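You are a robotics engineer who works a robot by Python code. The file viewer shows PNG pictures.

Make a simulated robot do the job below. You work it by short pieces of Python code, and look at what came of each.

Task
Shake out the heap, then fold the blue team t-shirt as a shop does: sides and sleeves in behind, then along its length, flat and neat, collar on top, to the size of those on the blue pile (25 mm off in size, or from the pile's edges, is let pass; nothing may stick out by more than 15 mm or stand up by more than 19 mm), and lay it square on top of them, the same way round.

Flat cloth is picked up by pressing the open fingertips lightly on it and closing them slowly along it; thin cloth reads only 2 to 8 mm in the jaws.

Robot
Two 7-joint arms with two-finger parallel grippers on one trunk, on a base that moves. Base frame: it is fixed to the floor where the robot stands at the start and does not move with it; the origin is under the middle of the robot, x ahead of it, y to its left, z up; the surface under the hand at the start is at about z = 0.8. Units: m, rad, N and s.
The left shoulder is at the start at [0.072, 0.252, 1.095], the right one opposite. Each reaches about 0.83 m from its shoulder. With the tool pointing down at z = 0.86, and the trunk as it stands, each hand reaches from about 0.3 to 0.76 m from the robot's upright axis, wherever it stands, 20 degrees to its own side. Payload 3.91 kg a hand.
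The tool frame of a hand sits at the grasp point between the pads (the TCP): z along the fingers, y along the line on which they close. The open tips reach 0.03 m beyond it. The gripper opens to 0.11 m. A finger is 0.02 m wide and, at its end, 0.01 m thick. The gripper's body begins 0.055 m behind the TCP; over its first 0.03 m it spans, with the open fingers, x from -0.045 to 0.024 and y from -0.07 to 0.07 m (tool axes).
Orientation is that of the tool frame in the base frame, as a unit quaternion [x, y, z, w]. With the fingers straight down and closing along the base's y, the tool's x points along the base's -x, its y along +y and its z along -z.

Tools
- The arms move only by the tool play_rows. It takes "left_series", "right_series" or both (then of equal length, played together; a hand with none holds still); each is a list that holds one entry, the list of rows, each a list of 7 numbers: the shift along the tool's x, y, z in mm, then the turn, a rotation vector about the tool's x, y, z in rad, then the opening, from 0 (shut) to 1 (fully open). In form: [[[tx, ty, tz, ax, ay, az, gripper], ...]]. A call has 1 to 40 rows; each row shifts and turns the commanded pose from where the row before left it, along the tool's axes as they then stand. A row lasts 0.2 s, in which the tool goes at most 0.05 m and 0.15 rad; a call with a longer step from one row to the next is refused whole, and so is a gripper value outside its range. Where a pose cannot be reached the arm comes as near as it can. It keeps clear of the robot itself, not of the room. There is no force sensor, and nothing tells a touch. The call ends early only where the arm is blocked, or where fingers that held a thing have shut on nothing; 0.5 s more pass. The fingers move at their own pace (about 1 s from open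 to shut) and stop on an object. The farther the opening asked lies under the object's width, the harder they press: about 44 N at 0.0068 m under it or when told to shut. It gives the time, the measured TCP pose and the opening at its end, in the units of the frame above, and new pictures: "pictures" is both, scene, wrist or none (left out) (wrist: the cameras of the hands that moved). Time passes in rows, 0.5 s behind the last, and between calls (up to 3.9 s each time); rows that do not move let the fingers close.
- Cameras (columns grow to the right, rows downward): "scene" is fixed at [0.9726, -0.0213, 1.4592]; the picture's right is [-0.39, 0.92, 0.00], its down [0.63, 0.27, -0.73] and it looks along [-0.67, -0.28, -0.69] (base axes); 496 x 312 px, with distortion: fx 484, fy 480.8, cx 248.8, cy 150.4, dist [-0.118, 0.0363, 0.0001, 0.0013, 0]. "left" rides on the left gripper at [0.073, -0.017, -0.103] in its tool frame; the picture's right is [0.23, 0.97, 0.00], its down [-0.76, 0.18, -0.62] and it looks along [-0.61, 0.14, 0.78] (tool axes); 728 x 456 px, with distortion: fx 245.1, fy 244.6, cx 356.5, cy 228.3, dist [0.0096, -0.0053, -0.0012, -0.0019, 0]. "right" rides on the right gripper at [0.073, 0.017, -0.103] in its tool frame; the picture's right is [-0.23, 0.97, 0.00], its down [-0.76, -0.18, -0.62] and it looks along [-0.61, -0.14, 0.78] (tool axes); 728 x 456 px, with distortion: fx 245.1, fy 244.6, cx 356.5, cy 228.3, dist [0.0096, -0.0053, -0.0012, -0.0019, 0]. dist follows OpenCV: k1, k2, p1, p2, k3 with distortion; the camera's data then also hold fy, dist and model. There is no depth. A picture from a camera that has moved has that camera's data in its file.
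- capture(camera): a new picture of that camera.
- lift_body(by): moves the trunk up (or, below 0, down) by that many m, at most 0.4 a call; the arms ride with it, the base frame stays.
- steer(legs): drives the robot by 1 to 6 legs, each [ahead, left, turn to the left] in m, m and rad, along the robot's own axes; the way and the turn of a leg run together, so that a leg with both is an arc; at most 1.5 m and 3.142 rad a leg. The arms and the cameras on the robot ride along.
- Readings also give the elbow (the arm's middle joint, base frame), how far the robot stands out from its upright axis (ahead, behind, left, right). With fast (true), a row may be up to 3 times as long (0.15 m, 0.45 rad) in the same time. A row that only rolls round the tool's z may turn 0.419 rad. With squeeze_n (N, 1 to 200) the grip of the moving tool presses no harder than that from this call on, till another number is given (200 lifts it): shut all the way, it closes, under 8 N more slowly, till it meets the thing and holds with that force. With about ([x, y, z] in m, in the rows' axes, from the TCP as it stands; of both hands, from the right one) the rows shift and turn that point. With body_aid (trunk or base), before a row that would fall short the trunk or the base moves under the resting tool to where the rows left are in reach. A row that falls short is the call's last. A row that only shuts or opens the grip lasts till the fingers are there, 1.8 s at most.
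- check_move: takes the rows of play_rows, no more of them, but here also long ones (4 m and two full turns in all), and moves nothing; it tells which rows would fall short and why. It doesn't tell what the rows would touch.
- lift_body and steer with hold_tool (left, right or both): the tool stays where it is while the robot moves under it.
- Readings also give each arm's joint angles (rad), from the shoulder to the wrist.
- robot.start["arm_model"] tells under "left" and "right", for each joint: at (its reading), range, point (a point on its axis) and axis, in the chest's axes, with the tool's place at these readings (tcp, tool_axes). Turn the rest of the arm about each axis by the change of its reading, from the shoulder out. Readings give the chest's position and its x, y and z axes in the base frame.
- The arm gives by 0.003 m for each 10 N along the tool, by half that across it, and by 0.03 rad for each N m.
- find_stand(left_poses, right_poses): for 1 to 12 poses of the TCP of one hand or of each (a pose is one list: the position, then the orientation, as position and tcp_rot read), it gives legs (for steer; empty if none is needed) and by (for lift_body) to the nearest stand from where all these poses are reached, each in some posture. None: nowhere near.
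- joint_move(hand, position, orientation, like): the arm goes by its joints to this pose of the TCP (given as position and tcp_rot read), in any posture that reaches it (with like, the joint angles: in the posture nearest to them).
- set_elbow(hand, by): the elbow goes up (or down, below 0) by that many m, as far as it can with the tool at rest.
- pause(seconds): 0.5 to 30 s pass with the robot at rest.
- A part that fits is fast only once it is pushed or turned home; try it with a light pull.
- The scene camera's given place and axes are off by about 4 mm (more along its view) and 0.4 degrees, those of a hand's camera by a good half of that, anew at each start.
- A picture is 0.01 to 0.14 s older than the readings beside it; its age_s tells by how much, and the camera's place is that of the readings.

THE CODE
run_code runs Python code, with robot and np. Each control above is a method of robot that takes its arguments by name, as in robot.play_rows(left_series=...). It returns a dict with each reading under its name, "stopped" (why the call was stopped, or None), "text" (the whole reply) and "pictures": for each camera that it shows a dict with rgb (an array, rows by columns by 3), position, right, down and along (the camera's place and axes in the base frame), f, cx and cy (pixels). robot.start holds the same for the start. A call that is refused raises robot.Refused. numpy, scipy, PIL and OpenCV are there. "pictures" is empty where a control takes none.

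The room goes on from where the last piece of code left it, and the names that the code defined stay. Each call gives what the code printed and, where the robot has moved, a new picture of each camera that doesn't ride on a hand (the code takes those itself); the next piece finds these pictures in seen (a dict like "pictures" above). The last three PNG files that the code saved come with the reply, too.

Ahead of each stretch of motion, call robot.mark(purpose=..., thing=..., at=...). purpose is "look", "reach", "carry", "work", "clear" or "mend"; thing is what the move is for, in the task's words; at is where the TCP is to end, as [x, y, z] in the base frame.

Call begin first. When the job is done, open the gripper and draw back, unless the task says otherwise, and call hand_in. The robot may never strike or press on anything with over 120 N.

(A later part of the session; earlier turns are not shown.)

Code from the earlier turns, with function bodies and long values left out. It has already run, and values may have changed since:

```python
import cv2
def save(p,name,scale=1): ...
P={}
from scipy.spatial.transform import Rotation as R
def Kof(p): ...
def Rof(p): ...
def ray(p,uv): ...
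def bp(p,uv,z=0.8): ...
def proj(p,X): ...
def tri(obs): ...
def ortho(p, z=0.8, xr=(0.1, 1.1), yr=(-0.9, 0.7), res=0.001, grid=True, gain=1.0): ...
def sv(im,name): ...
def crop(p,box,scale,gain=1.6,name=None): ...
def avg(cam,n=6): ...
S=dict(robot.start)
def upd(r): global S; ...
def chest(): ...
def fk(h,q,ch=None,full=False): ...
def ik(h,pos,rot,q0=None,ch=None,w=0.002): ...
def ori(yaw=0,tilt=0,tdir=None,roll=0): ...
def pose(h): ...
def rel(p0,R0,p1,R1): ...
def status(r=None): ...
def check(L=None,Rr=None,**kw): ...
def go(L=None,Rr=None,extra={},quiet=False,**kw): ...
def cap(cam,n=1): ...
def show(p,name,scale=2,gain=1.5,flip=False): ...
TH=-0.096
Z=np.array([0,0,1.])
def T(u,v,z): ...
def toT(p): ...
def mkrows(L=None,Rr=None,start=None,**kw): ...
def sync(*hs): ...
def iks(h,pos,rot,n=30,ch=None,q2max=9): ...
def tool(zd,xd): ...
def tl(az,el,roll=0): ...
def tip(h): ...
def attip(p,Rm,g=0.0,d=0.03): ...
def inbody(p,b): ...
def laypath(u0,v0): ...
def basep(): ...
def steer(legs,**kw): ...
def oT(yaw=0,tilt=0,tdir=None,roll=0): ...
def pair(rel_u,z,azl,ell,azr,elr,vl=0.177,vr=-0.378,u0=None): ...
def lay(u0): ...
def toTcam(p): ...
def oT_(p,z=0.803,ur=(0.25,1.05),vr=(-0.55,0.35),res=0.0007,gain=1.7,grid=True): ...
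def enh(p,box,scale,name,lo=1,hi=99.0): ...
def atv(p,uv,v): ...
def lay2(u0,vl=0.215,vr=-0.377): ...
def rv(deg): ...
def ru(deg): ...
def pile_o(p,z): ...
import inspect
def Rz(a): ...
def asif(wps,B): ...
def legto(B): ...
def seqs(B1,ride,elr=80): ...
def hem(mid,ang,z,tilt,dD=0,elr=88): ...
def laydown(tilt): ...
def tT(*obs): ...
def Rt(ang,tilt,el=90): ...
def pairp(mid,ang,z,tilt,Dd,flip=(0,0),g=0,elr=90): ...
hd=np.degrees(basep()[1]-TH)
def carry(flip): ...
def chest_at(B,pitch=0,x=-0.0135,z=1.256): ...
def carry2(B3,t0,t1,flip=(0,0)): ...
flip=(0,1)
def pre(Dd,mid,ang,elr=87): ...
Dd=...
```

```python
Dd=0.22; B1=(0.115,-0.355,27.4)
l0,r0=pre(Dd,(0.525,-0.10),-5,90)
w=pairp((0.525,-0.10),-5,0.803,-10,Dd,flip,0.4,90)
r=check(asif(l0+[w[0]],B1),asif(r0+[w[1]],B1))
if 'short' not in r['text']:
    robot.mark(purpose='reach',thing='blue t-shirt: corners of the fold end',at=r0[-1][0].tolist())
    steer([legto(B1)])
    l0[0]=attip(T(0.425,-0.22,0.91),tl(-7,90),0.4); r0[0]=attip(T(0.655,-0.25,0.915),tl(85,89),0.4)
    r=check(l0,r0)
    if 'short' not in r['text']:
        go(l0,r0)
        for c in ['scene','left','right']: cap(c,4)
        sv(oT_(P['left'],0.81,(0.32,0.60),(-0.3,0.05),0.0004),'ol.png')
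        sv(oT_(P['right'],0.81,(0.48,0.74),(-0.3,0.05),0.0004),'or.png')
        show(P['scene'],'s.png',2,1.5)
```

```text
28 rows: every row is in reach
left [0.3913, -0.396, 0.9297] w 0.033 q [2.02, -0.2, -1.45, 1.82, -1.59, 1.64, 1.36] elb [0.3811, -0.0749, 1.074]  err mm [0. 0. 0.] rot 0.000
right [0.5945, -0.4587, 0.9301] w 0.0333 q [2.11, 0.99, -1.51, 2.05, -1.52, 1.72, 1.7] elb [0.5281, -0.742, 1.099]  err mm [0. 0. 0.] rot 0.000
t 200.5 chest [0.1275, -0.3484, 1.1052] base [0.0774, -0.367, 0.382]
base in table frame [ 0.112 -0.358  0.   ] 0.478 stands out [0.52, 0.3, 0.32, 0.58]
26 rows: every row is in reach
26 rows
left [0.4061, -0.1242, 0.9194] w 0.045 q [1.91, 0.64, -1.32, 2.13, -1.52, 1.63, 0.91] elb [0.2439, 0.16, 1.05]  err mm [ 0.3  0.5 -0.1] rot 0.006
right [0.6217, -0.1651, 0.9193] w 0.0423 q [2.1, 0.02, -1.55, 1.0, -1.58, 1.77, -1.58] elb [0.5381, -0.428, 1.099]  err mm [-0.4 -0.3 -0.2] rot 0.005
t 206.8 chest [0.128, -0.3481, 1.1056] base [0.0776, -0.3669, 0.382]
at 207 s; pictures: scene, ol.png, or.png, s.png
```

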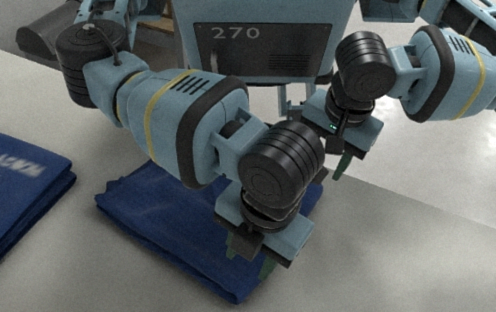

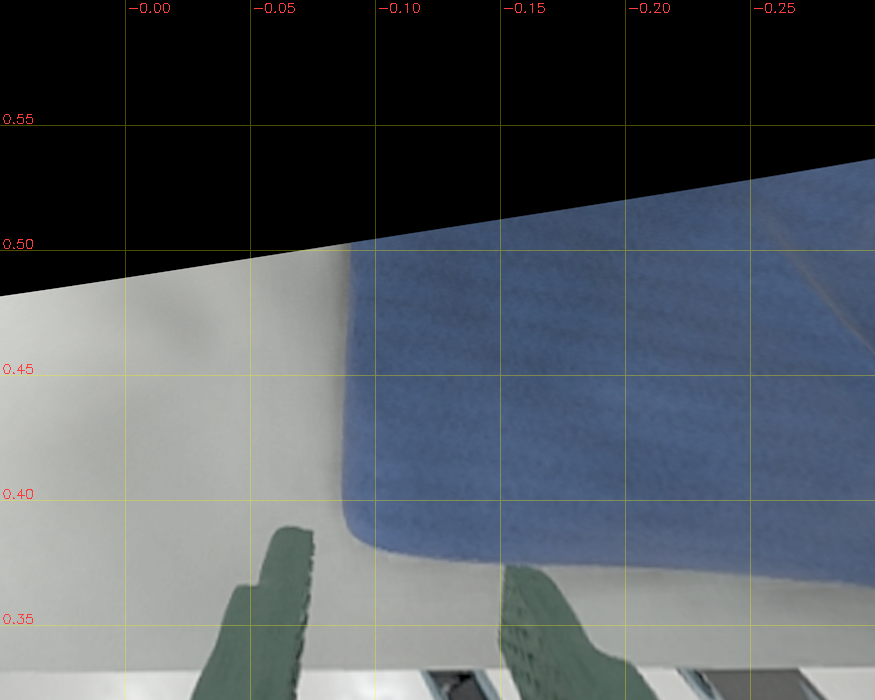

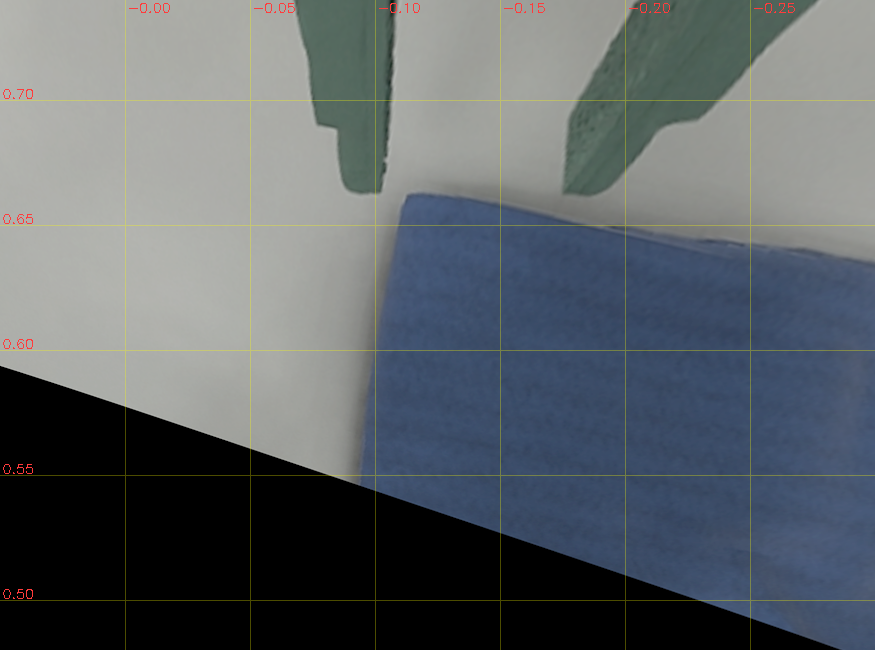

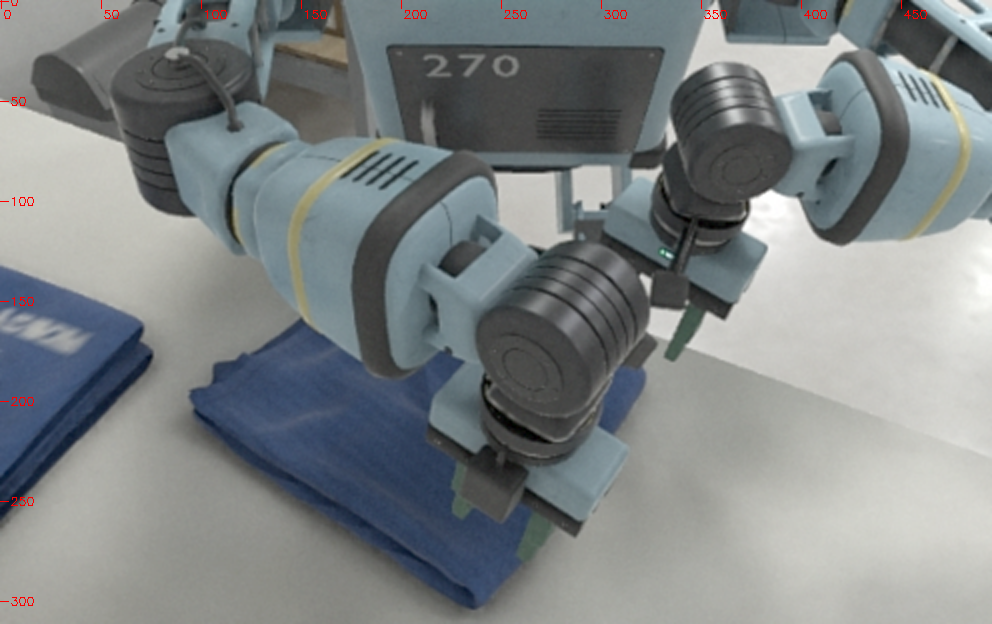

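```python
F180=R.from_euler('z',180,degrees=True).as_matrix()
gl=np.array([0.413,-0.102]); gr=np.array([0.632,-0.121])
def PL(p,z,t,g): return attip(T(*p,z),Rt(-4,t),g)
def PR(p,z,t,g): return attip(T(*p,z),Rt(-7,t)@F180,g)
gl2=gl+0.016*np.array([-0.07,-1]); gr2=gr+0.016*np.array([-0.12,-1])
L=[PL(gl,0.835,-7,0.38),PL(gl,0.8075,-7,0.38),PL(gl2,0.805,-14,0)]; Rr=[PR(gr,0.835,-7,0.38),PR(gr,0.8075,-7,0.38),PR(gr2,0.805,-14,0)]
r=check(L,Rr,ns=[3,4,6])
if 'short' not in r['text']:
    robot.mark(purpose='reach',thing='blue t-shirt: corners of the fold end',at=Rr[1][0].tolist())
    go(L[:2],Rr[:2],ns=[3,4])
    for c in ['left','right']: cap(c,4)
    crop(P['left'],(240,60,480,240),4.5,1.8,'a.png'); crop(P['right'],(240,60,480,240),4.5,1.8,'b.png')
    print(toT(tip('left')),toT(tip('right')))
```

```text
13 rows: every row is in reach
7 rows
left [0.4016, -0.1378, 0.8388] w 0.0421 q [1.8, 0.61, -1.47, 2.13, -1.74, 1.54, 0.96] elb [0.2459, 0.1501, 1.0129]  err mm [-0.3 -0.3  1.5] rot 0.002
right [0.6178, -0.1772, 0.8386] w 0.0423 q [1.98, 0.09, -1.59, 1.12, -1.66, 1.61, -1.51] elb [0.5471, -0.4519, 1.0539]  err mm [-0.5  0.3  1.3] rot 0.006
t 208.6 chest [0.1279, -0.348, 1.1045] base [0.0776, -0.3669, 0.382]
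[ 0.41270747 -0.10238597  0.80903196] [ 0.63160269 -0.12081789  0.80882497]
at 209 s; pictures: scene, a.png, b.png
```

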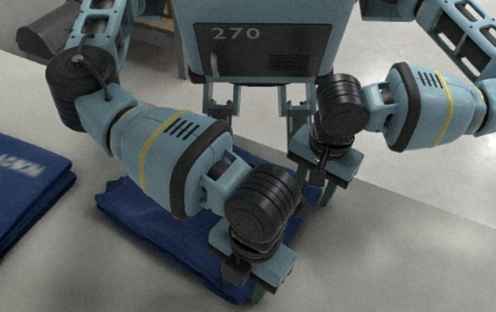

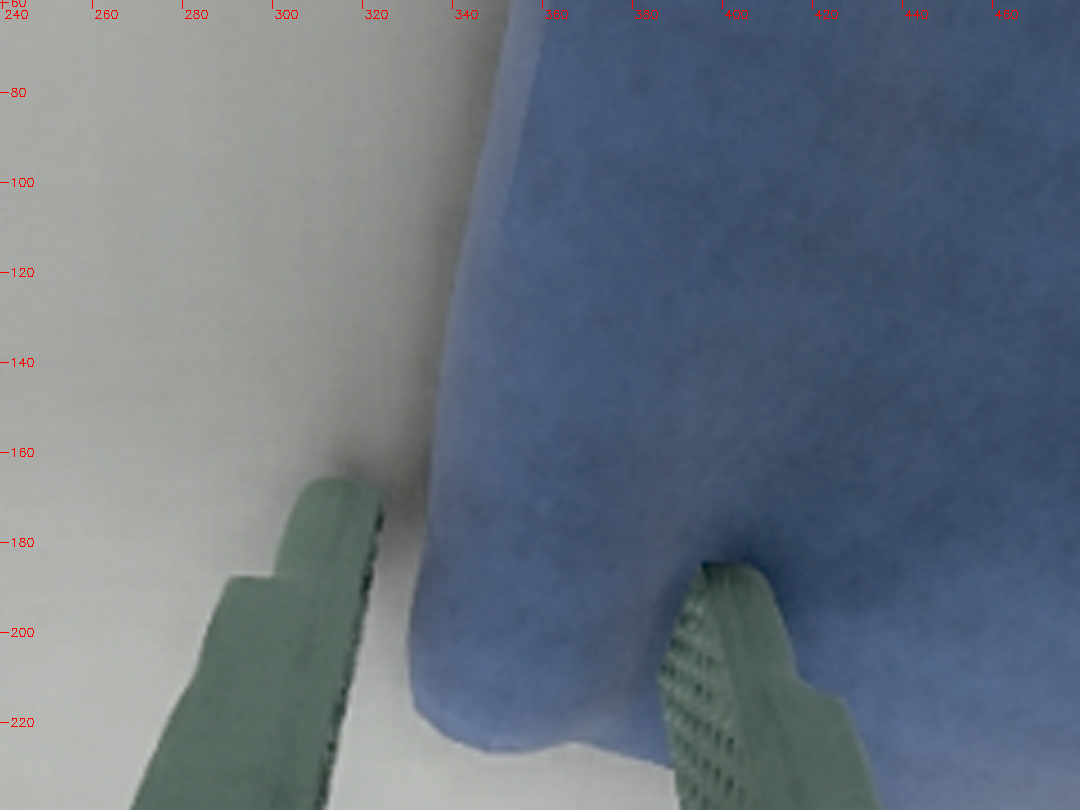

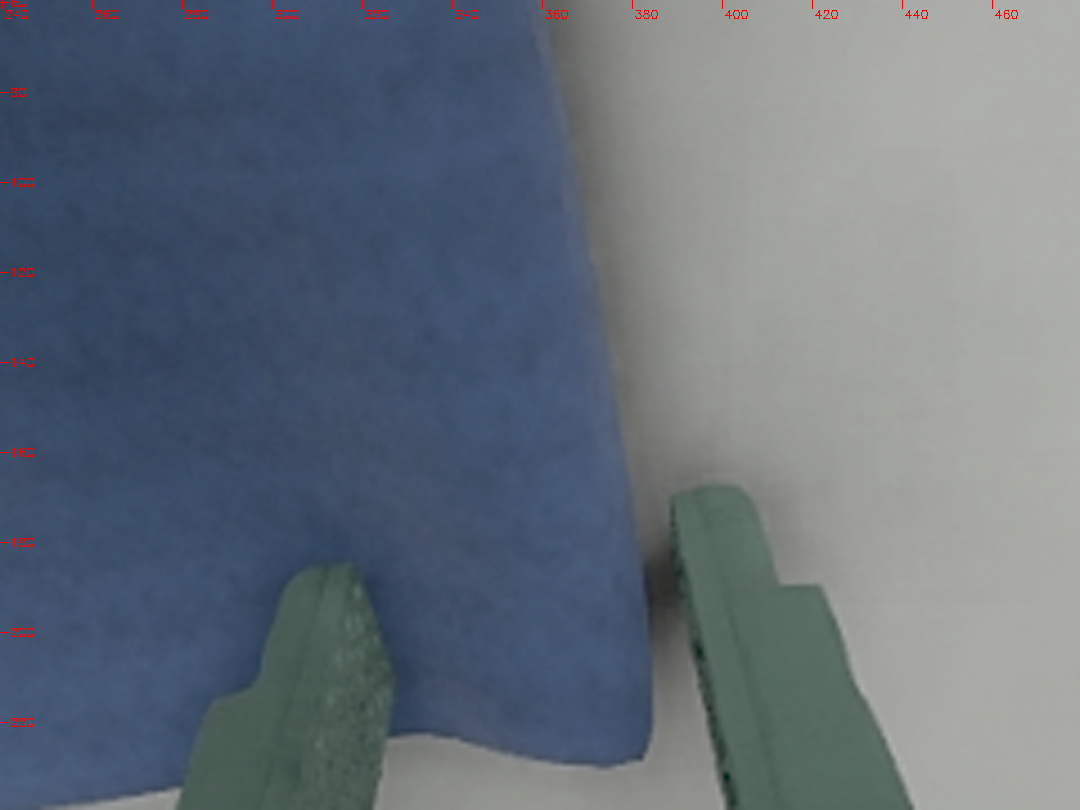

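```python
L=[PL(gl+[0,-0.002],0.8065,-10.5,0.345),PL(gl2,0.8062,-17,0),(None,None,0)]; Rr=[PR(gr+[0,-0.002],0.8063,-10.5,0.345),PR(gr2,0.806,-17,0),(None,None,0)]
r=check(L,Rr,ns=[1,7,1])
if 'short' not in r['text']:
    robot.mark(purpose='work',thing='blue t-shirt: pinch the fold end',at=Rr[1][0].tolist())
    go(L,Rr,ns=[1,7,1])
    for c in ['scene','left','right']: cap(c,4)
    crop(P['left'],(240,60,480,240),4.5,1.8,'a.png'); crop(P['right'],(240,60,480,240),4.5,1.8,'b.png'); crop(P['scene'],(180,150,380,312),5,1.8,'c.png')
    print(toT(tip('left')),toT(tip('right')))
```

```text
9 rows: every row is in reach
9 rows
left [0.4013, -0.1475, 0.8377] w 0.0075 q [1.74, 0.65, -1.41, 2.11, -1.66, 1.44, 0.87] elb [0.23, 0.1569, 0.9992]  err mm [1.2 0.8 2.8] rot 0.002
right [0.6154, -0.1871, 0.8378] w 0.0072 q [1.99, 0.0, -1.64, 0.97, -1.62, 1.75, -1.57] elb [0.534, -0.4251, 1.056]  err mm [-0.5  1.1  3.1] rot 0.006
t 210.8 chest [0.1275, -0.348, 1.1044] base [0.0776, -0.3669, 0.382]
[ 0.41298351 -0.11708308  0.80900409] [ 0.62946204 -0.13590195  0.80909322]
at 211 s; pictures: scene, a.png, b.png, c.png
```

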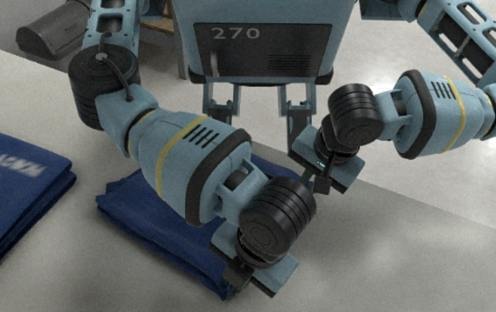

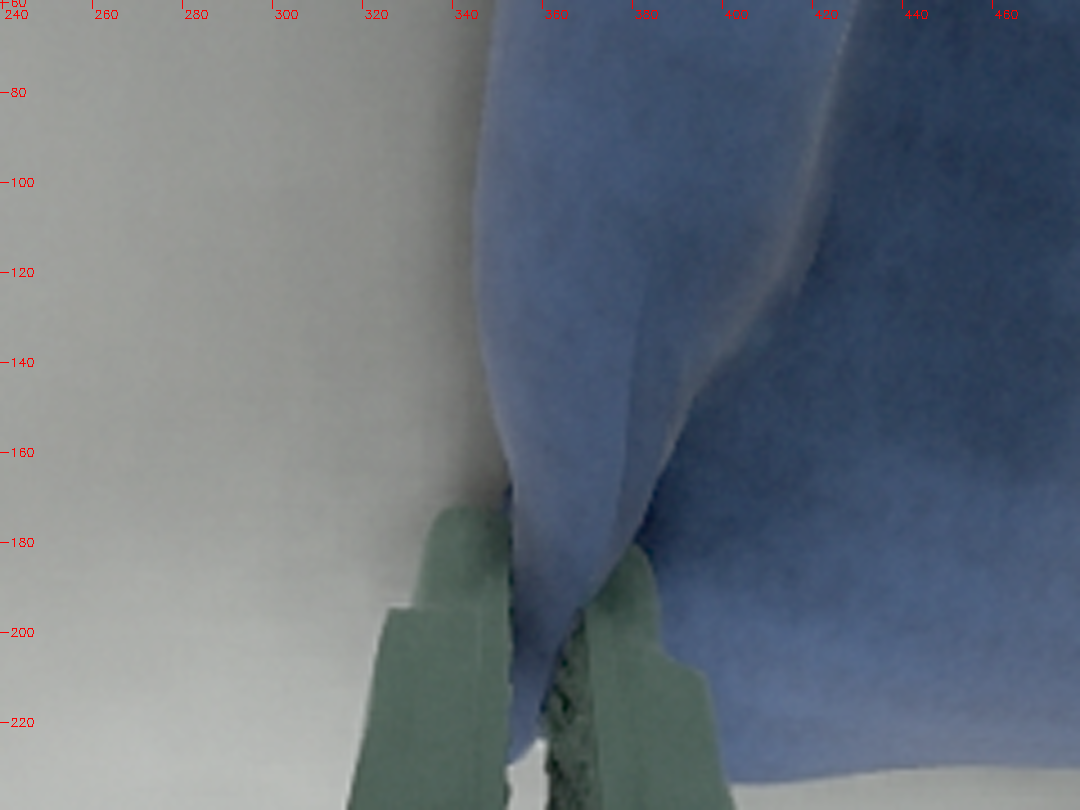

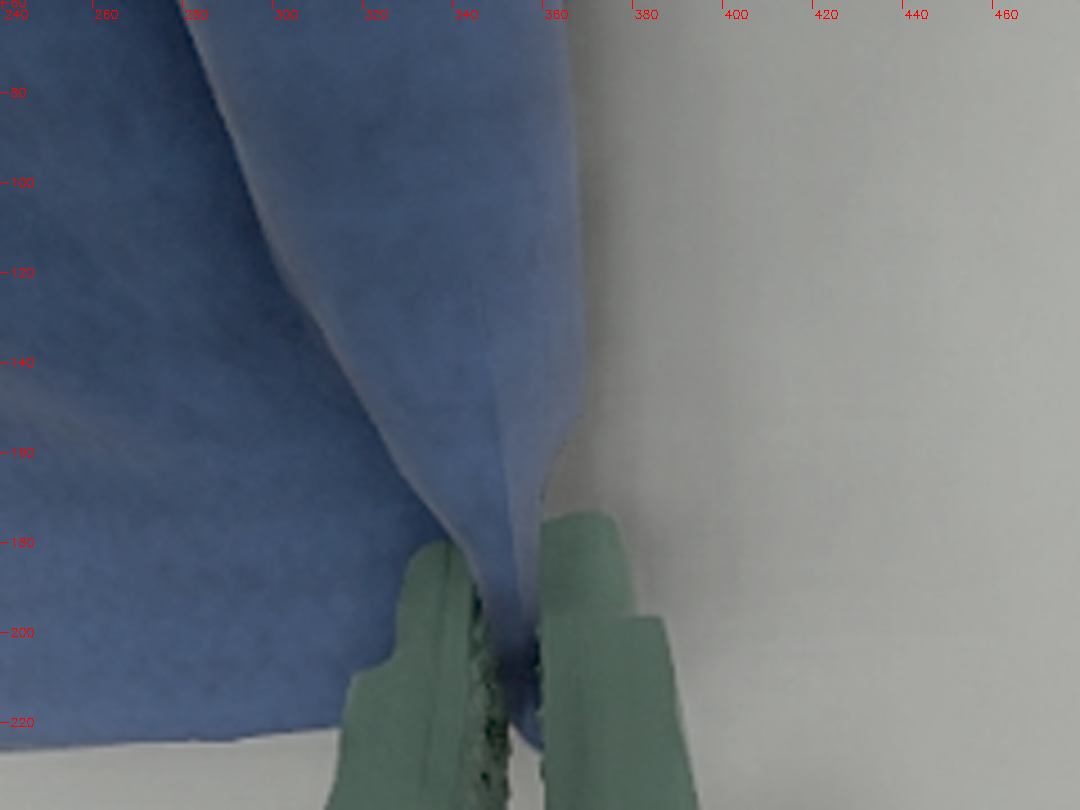

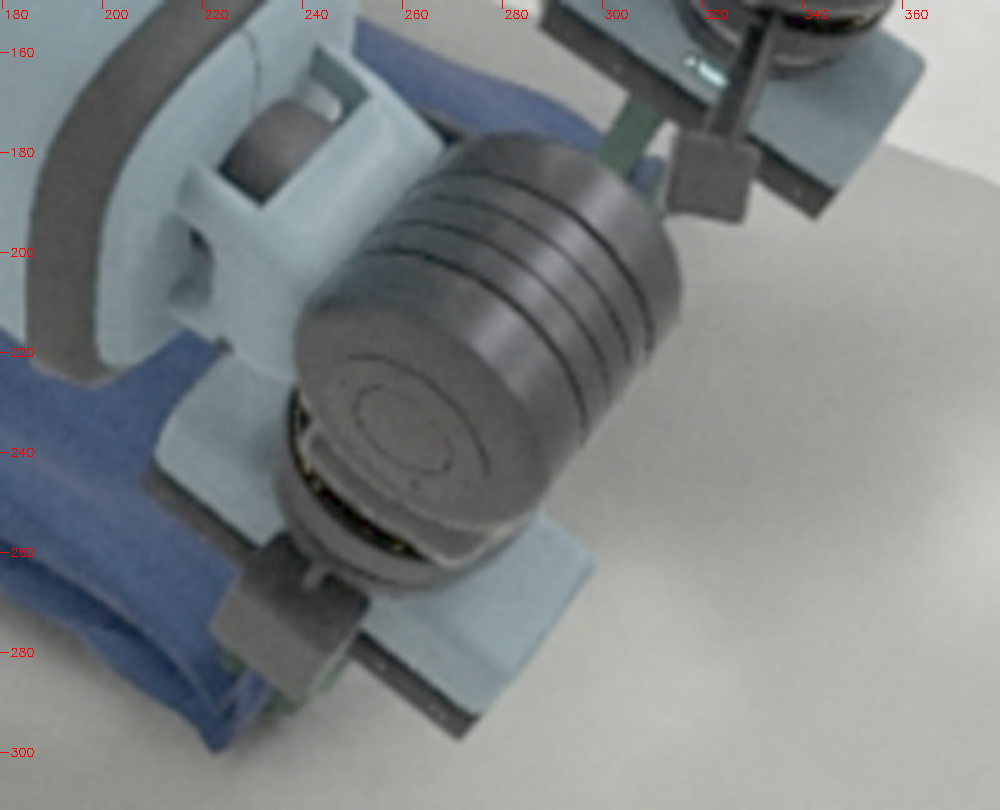

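```python
Dd=float(np.linalg.norm(gr2-gl2)); m0=(gl2+gr2)/2; a0=np.degrees(np.arctan2(*(gr2-gl2)[::-1])); print(Dd,m0,a0)
b=toT(basep()[0]); hd=np.degrees(basep()[1]-TH)
def pk(mid,ang,z,tilt,g=0,dD=0):
    e=np.array([np.cos(np.radians(ang)),np.sin(np.radians(ang))])*(Dd+dD)/2
    return attip(T(*(np.array(mid)-e),z),Rt(ang+0.5,tilt),g), attip(T(*(np.array(mid)+e),z),Rt(ang-1,tilt)@F180,g)
def seg(Ws): return [w[0] for w in Ws],[w[1] for w in Ws]
fw=np.array([np.cos(np.radians(hd)),np.sin(np.radians(hd))])
mA=b[:2]+0.57*fw; print(mA)
W=[pk(m0+[0,-0.015],a0,0.86,-15),pk(m0+[0,-0.04],a0,0.96,-5),pk(m0+[0.005,-0.06],a0-1,1.07,6),pk(m0+[0.015,-0.06],a0-5,1.14,14)]
for f in (0.25,0.5,0.75,1.0):
    W.append(pk((m0+[0.015,-0.06])*(1-f)+mA*f,(a0-5)*(1-f)+(hd-90)*f,1.14+0.06*min(1,f*1.6),14+28*f))
L,Rr=seg(W); ns=[3,4,4,3,3,3,3,3]
r=check(L,Rr,ns=ns)
if 'short' not in r['text']:
    robot.mark(purpose='carry',thing='folded blue t-shirt, to the blue pile',at=Rr[-1][0].tolist())
    go(L,Rr,ns=ns)
    for c in ['scene','left','right']: cap(c,4)
    show(P['scene'],'s.png',2,1.5); show(P['left'],'l.png',1.5,1.5); show(P['right'],'r.png',1.5,1.5)
```

```text
0.21902566059710904 [ 0.52098 -0.1275 ] -4.976539262213562
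[ 0.61852354 -0.09557003]
26 rows: left hand would fall short: row 12, 13, 14, 15, 16, 17, 18, 19, 20, 21, 22, 23 (row 12: the arm would meet the robot's body; short by 0.023 m and 0.052 rad; another posture of the arm reaches the last pose; with body_aid the robot looks for a place from which the rows are in reach)
at 211 s; pictures: scene
```

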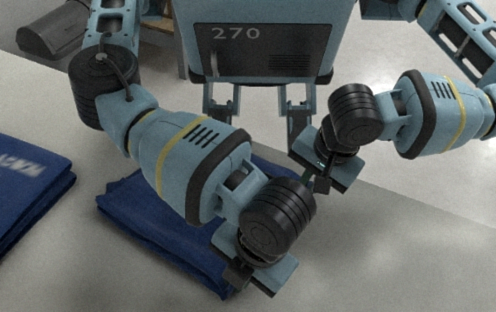

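```python
def liftpath(dv3,dv4,da3,da4,t3,t4,du4=0.015):
    m4=m0+[du4,dv4]
    W=[pk(m0+[0,-0.008],a0,0.86,-15),pk(m0+[0,-0.012],a0,0.96,-5),pk(m0+[du4/2,dv3],a0+da3,1.07,t3),pk(m4,a0+da4,1.14,t4)]
    for f in (0.25,0.5,0.75,1.0):
        W.append(pk(m4*(1-f)+mA*f,(a0+da4)*(1-f)+(hd-90)*f,1.14+0.06*min(1,f*1.6),t4+(42-t4)*f))
    return seg(W)
for args in [(-0.005,0.01,-1,-5,6,14),(-0.005,0.01,-3,-10,5,12,0.03),(0.0,0.02,-3,-12,8,18,0.04),(0.0,0.02,-5,-15,8,20,0.05)]:
    L,Rr=liftpath(*args); print(args); r=check(L,Rr,ns=ns)
```

```text
(-0.005, 0.01, -1, -5, 6, 14)
26 rows: left hand would fall short: row 14 (row 14: the arm would meet the robot's body; short by 0.005 m and 0.017 rad; another posture of the arm reaches the last pose; with body_aid the robot looks for a place from which the rows are in reach)
(-0.005, 0.01, -3, -10, 5, 12, 0.03)
26 rows: every row is in reach
(0.0, 0.02, -3, -12, 8, 18, 0.04)
26 rows: every row is in reach
(0.0, 0.02, -5, -15, 8, 20, 0.05)
26 rows: every row is in reach
at 211 s; pictures: scene
```

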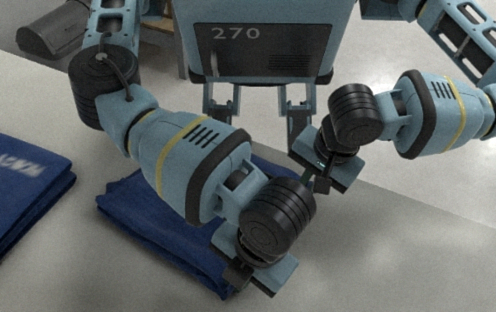

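```python
L,Rr=liftpath(0.0,0.02,-3,-12,8,18,0.04)
robot.mark(purpose='carry',thing='folded blue t-shirt, to the blue pile',at=Rr[-1][0].tolist())
go(L,Rr,ns=ns)
for c in ['scene','left','right']: cap(c,4)
show(P['scene'],'s.png',2,1.5); show(P['left'],'l.png',1.5,1.5); show(P['right'],'r.png',1.5,1.5)
```

```text
26 rows
left [0.5487, -0.0591, 1.2215] w 0.0069 q [2.65, 0.5, -1.45, 1.71, -1.72, 1.63, -0.37] elb [0.24, 0.1118, 1.2591]  err mm [ 1.6  1.3 -0.8] rot 0.005
right [0.628, -0.2644, 1.2219] w 0.0067 q [2.63, 0.49, -1.41, 1.72, -1.74, 1.67, -0.35] elb [0.5309, -0.5979, 1.254]  err mm [-0.6 -1.2 -0.4] rot 0.005
t 216.6 chest [0.1283, -0.3481, 1.1045] base [0.0776, -0.3669, 0.382]
at 217 s; pictures: scene, s.png, l.png, r.png
```

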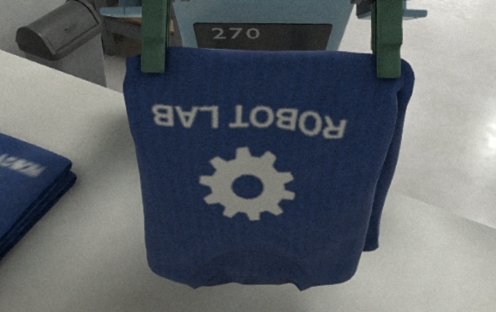

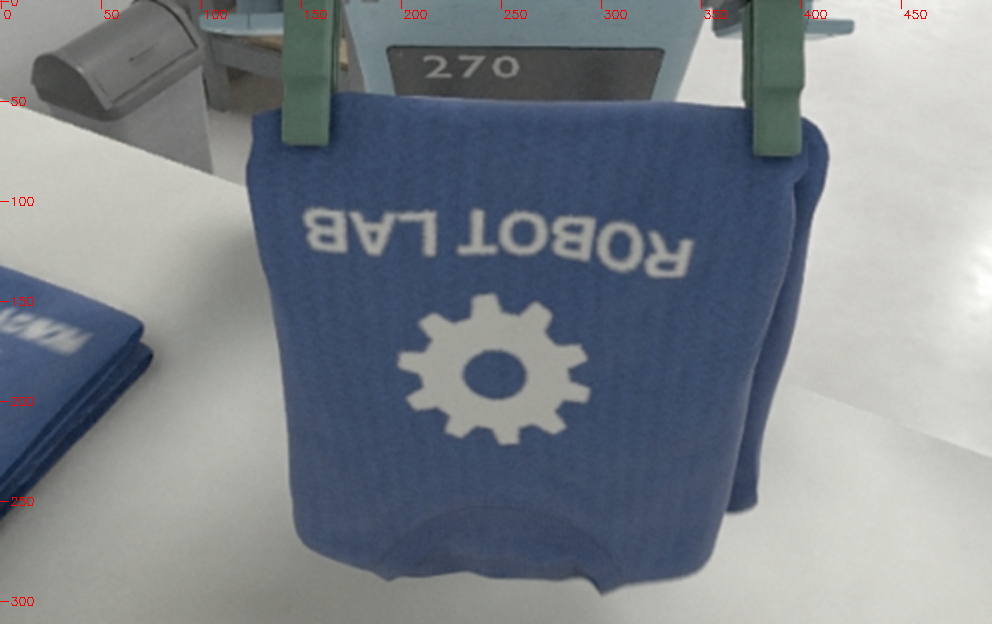

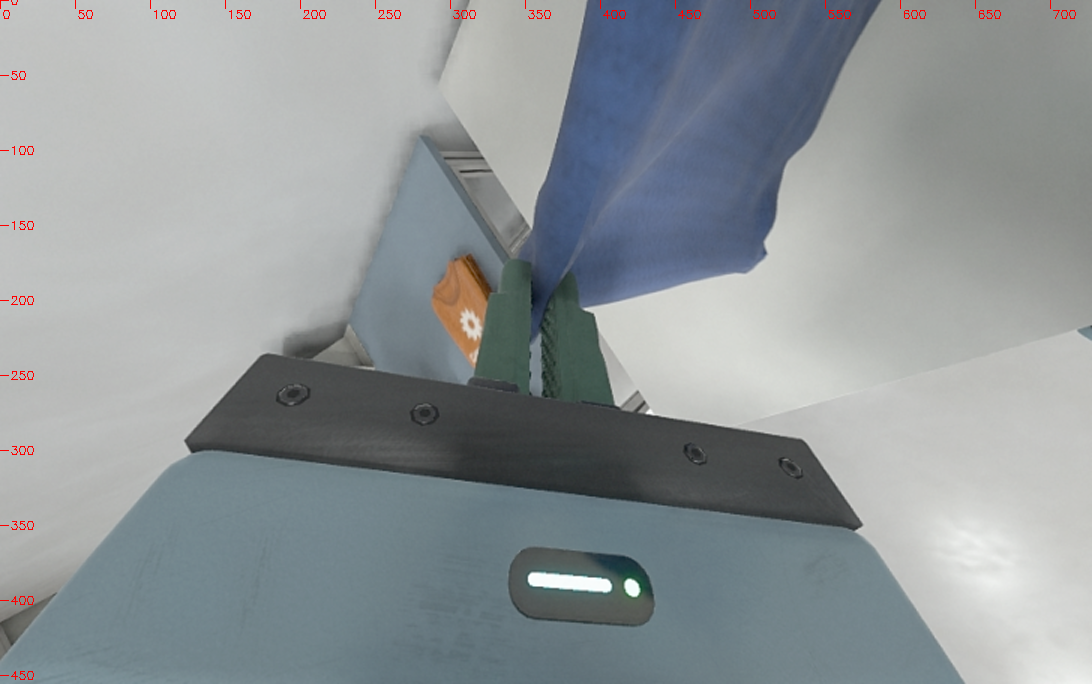

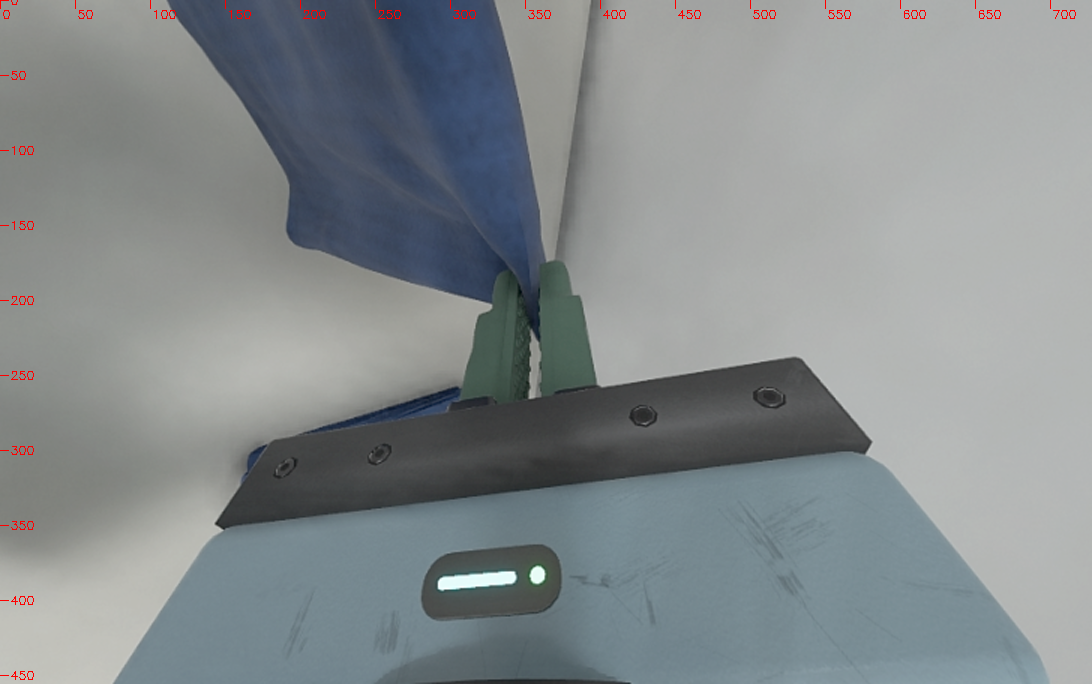

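```python
tl0,tr0=tip('left'),tip('right'); mc=(tl0+tr0)/2; ey=(tl0-tr0); ey[2]=0; ey/=np.linalg.norm(ey); ex=np.cross(ey,Z)
print(toT(tl0),toT(tr0),ex)
def planeview(p,o,e1,e2,r1,r2,res=0.0005,gain=1.8):
    a=np.arange(r1[0],r1[1],res); bb_=np.arange(r2[1],r2[0],-res); A,Bq=np.meshgrid(a,bb_)
    X=o+A[...,None]*e1+Bq[...,None]*e2
    uv=np.array(proj(p,X.reshape(-1,3))).reshape(*A.shape,2).astype(np.float32)
    im=cv2.remap(p['rgb'],uv[...,0],uv[...,1],cv2.INTER_CUBIC); im=(255*(im/255.)**(1/gain)).astype(np.uint8)
    for x in np.arange(np.ceil(r1[0]/0.05)*0.05,r1[1],0.05):
        c=int((x-r1[0])/res); cv2.line(im,(c,0),(c,im.shape[0]),(200,200,0),1); cv2.putText(im,'%.2f'%x,(c+2,12),0,0.4,(255,0,0),1)
    for y in np.arange(np.ceil(r2[0]/0.05)*0.05,r2[1],0.05):
        c=int((r2[1]-y)/res); cv2.line(im,(0,c),(im.shape[1],c),(200,200,0),1); cv2.putText(im,'%.2f'%y,(2,c-2),0,0.4,(255,0,0),1)
    return im
sv(planeview(P['scene'],mc+0.015*ex,ey,Z,(-0.2,0.2),(-0.38,0.06)),'a.png')
for nm,o in [('hem left corner',[(P['scene'],(377,252)),(P['left'],(510,168))]),('hem left corner2',[(P['scene'],(377,252)),(P['left'],(500,181))])]:
    X,e=tri(o); print(nm,np.round([(X-mc)@ex,(X-mc)@ey,(X-mc)[2]],3),e)
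crop(P['left'],(380,0,620,240),4,1.8,'b.png'); crop(P['right'],(100,0,380,240),4,1.8,'c.png')
```

```text
[0.56955577 0.00309368 1.1991595 ] [ 0.66842687 -0.19395854  1.19964282] [ 0.93267147  0.36072696 -0.        ]
hem left corner [-0.038  0.162 -0.356] [0.014526555588339122, 0.014526555588339101]
hem left corner2 [-0.039  0.174 -0.355] [0.002417006812045674, 0.0024170068120457217]
at 217 s; pictures: a.png, b.png, c.png
```

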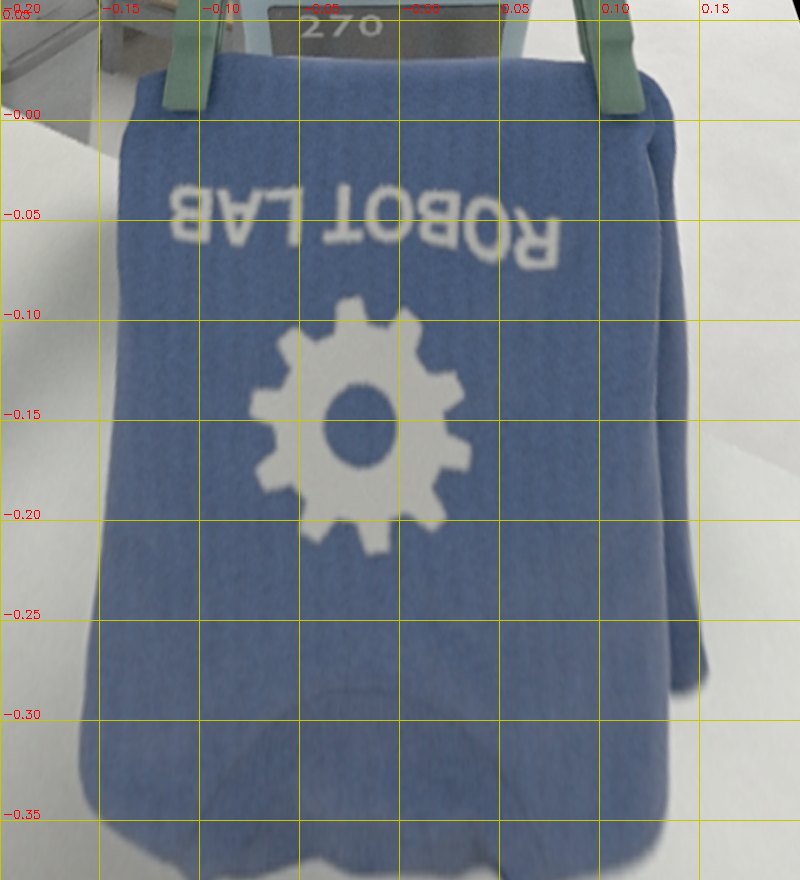

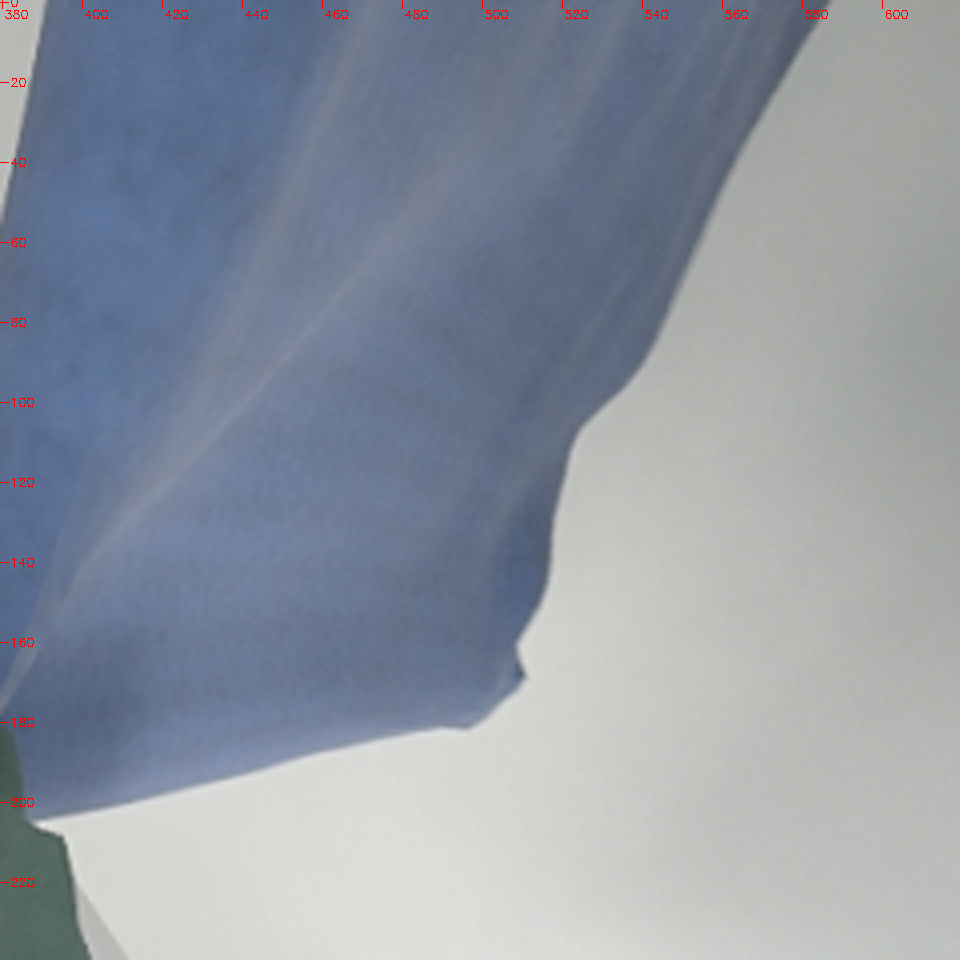

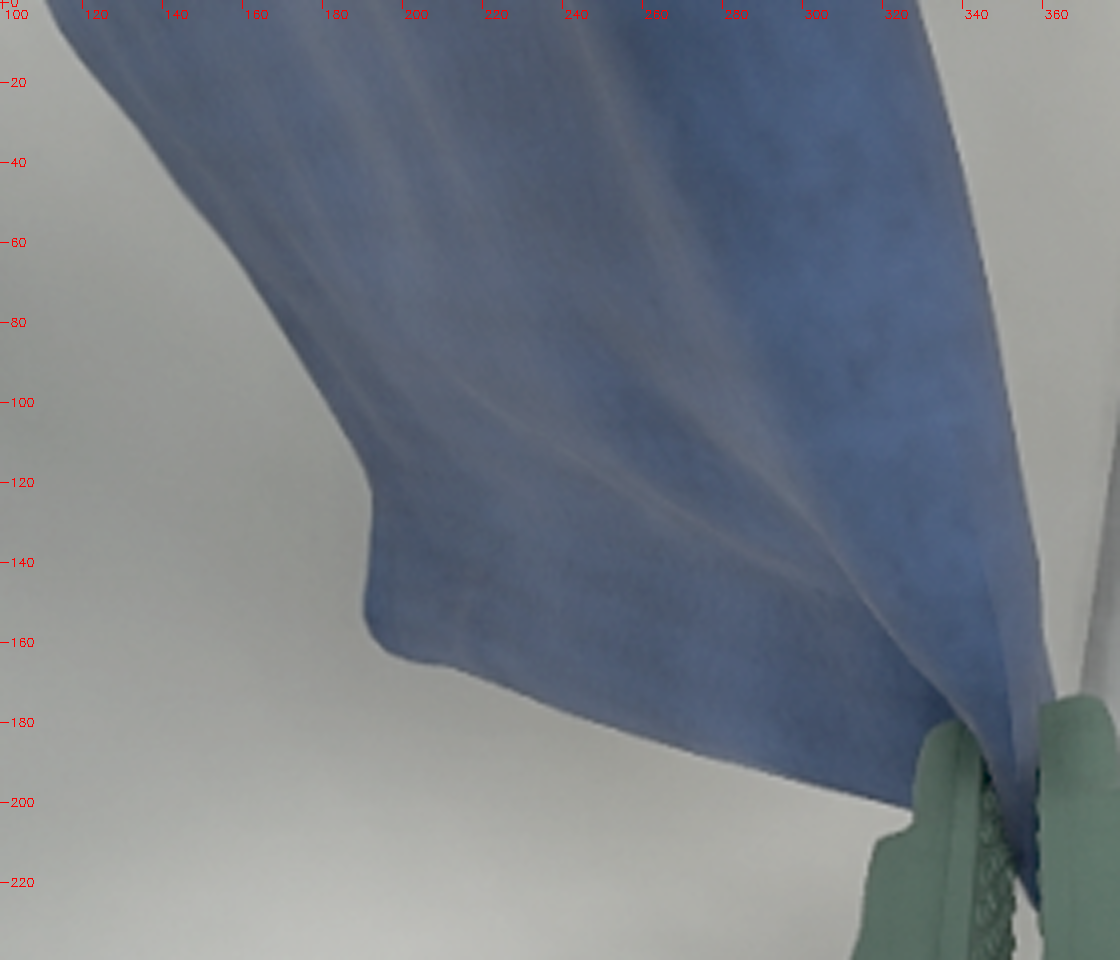

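```python
def loc(X): d=np.array(X)-mc; return np.round([d@ex,d@ey,d[2]],3)
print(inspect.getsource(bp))
for z in (-0.27,-0.285,-0.30):
    print(z,'L cam hem corner',loc(bp(P['left'],(499,181),mc[2]+z)),loc(bp(P['left'],(510,168),mc[2]+z)),'scene',loc(bp(P['scene'],(378,250),mc[2]+z)),'R cam',loc(bp(P['right'],(194,161),mc[2]+z)),loc(bp(P['right'],(193,122),mc[2]+z)))
for z in (-0.29,-0.305,-0.32):
    print(z,'neck tips',loc(bp(P['scene'],(194,290),mc[2]+z)),loc(bp(P['scene'],(301.5,296),mc[2]+z)),'shoulders',loc(bp(P['scene'],(149,268),mc[2]+z+0.026)),loc(bp(P['scene'],(354,283),mc[2]+z+0.026)))
print(loc(P['scene']['position']),loc(P['left']['position']),loc(P['right']['position']))
crop(P['scene'],(110,30,430,312),3.4,1.9,'a.png')
```

```text
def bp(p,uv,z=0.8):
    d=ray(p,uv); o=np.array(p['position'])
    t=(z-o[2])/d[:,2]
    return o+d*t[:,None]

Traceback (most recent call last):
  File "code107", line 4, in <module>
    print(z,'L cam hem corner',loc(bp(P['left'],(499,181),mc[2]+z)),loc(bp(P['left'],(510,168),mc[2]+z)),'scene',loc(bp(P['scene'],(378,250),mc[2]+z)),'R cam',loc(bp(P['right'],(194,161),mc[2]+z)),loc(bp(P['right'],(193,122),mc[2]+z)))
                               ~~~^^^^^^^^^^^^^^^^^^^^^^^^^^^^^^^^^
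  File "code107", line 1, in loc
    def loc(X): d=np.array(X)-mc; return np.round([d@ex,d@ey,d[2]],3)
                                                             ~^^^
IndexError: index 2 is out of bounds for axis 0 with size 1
at 217 s; pictures: none, as the robot has not moved
```

```python
def loc(X): d=np.array(X).reshape(3)-mc; return np.round([d@ex,d@ey,d[2]],3)
for z in (-0.27,-0.285,-0.30):
    print(z,'L cam hem corner',loc(bp(P['left'],(499,181),mc[2]+z)),loc(bp(P['left'],(510,168),mc[2]+z)),'scene',loc(bp(P['scene'],(378,250),mc[2]+z)),'R cam',loc(bp(P['right'],(194,161),mc[2]+z)),loc(bp(P['right'],(193,122),mc[2]+z)))
for z in (-0.29,-0.305,-0.32):
    print(z,'neck tips',loc(bp(P['scene'],(194,290),mc[2]+z)),loc(bp(P['scene'],(301.5,296),mc[2]+z)),'shoulders',loc(bp(P['scene'],(149,268),mc[2]+z+0.026)),loc(bp(P['scene'],(354,283),mc[2]+z+0.026)))
print(loc(P['scene']['position']),loc(P['left']['position']),loc(P['right']['position']))
crop(P['scene'],(110,30,430,312),3.4,1.9,'a.png')
```

```text
-0.27 L cam hem corner [-0.044  0.147 -0.27 ] [-0.046  0.126 -0.27 ] scene [ 0.017  0.153 -0.27 ] R cam [-0.047 -0.114 -0.27 ] [-0.023 -0.074 -0.27 ]
-0.285 L cam hem corner [-0.043  0.152 -0.285] [-0.045  0.13  -0.285] scene [ 0.006  0.157 -0.285] R cam [-0.046 -0.117 -0.285] [-0.02  -0.075 -0.285]
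-0.3 L cam hem corner [-0.042  0.156 -0.3  ] [-0.044  0.133 -0.3  ] scene [-0.004  0.162 -0.3  ] R cam [-0.045 -0.12  -0.3  ] [-0.018 -0.077 -0.3  ]
-0.29 neck tips [ 0.071 -0.086 -0.29 ] [ 0.075  0.05  -0.29 ] shoulders [ 0.056 -0.143 -0.264] [ 0.071  0.113 -0.264]
-0.305 neck tips [ 0.062 -0.089 -0.305] [ 0.067  0.052 -0.305] shoulders [ 0.047 -0.147 -0.279] [ 0.062  0.117 -0.279]
-0.32 neck tips [ 0.053 -0.091 -0.32 ] [ 0.058  0.053 -0.32 ] shoulders [ 0.037 -0.151 -0.294] [ 0.053  0.12  -0.294]
[ 0.389 -0.008  0.26 ] [-0.075  0.036  0.11 ] [-0.076 -0.036  0.11 ]
at 217 s; pictures: a.png
```

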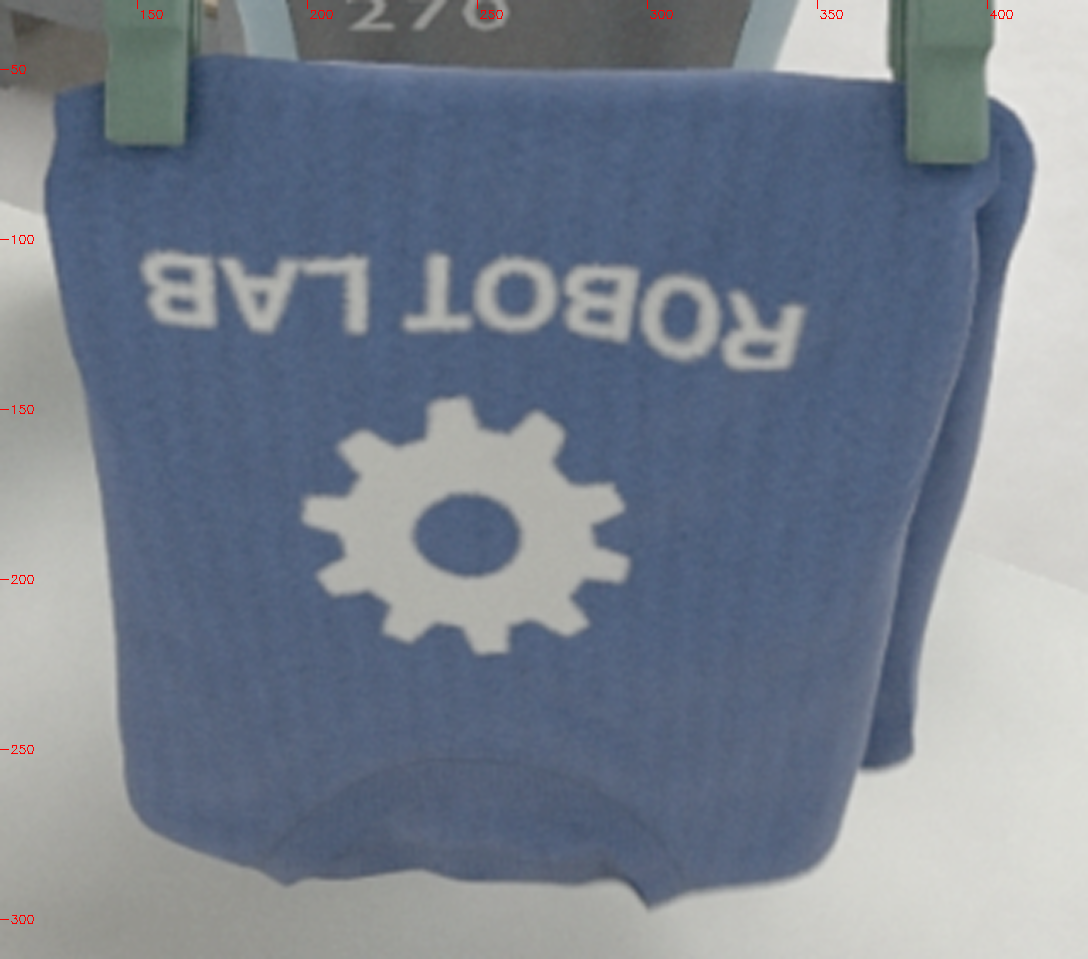

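```python
Bm=(0.125,-0.49,6)
robot.mark(purpose='carry',thing='folded blue t-shirt, to the blue pile',at=T(0.68,-0.54,1.22).tolist())
steer([legto(Bm)])
for c in ['scene','left','right']: cap(c,4)
show(P['scene'],'s.png',2.4,1.7); show(P['left'],'l.png',1.5,1.5); show(P['right'],'r.png',1.5,1.5)
print(toT(tip('left')),toT(tip('right')))
```

```text
left [0.6033, -0.3791, 1.222] w 0.0069 q [2.65, 0.5, -1.45, 1.7, -1.72, 1.64, -0.37] elb [0.377, -0.1089, 1.2591]  err mm [0. 0. 0.] rot 0.000
right [0.6043, -0.5991, 1.2217] w 0.0067 q [2.63, 0.49, -1.41, 1.72, -1.74, 1.67, -0.35] elb [0.3937, -0.8759, 1.254]  err mm [0. 0. 0.] rot 0.000
t 219.1 chest [0.1074, -0.4976, 1.1044] base [0.0533, -0.4971, 0.018]
base in table frame [ 0.101 -0.49   0.   ] 0.114 stands out [0.58, 0.3, 0.45, 0.45]
[ 0.65673086 -0.31715535  1.19965005] [ 0.67895772 -0.53644144  1.19944021]
at 219 s; pictures: scene, s.png, l.png, r.png
```

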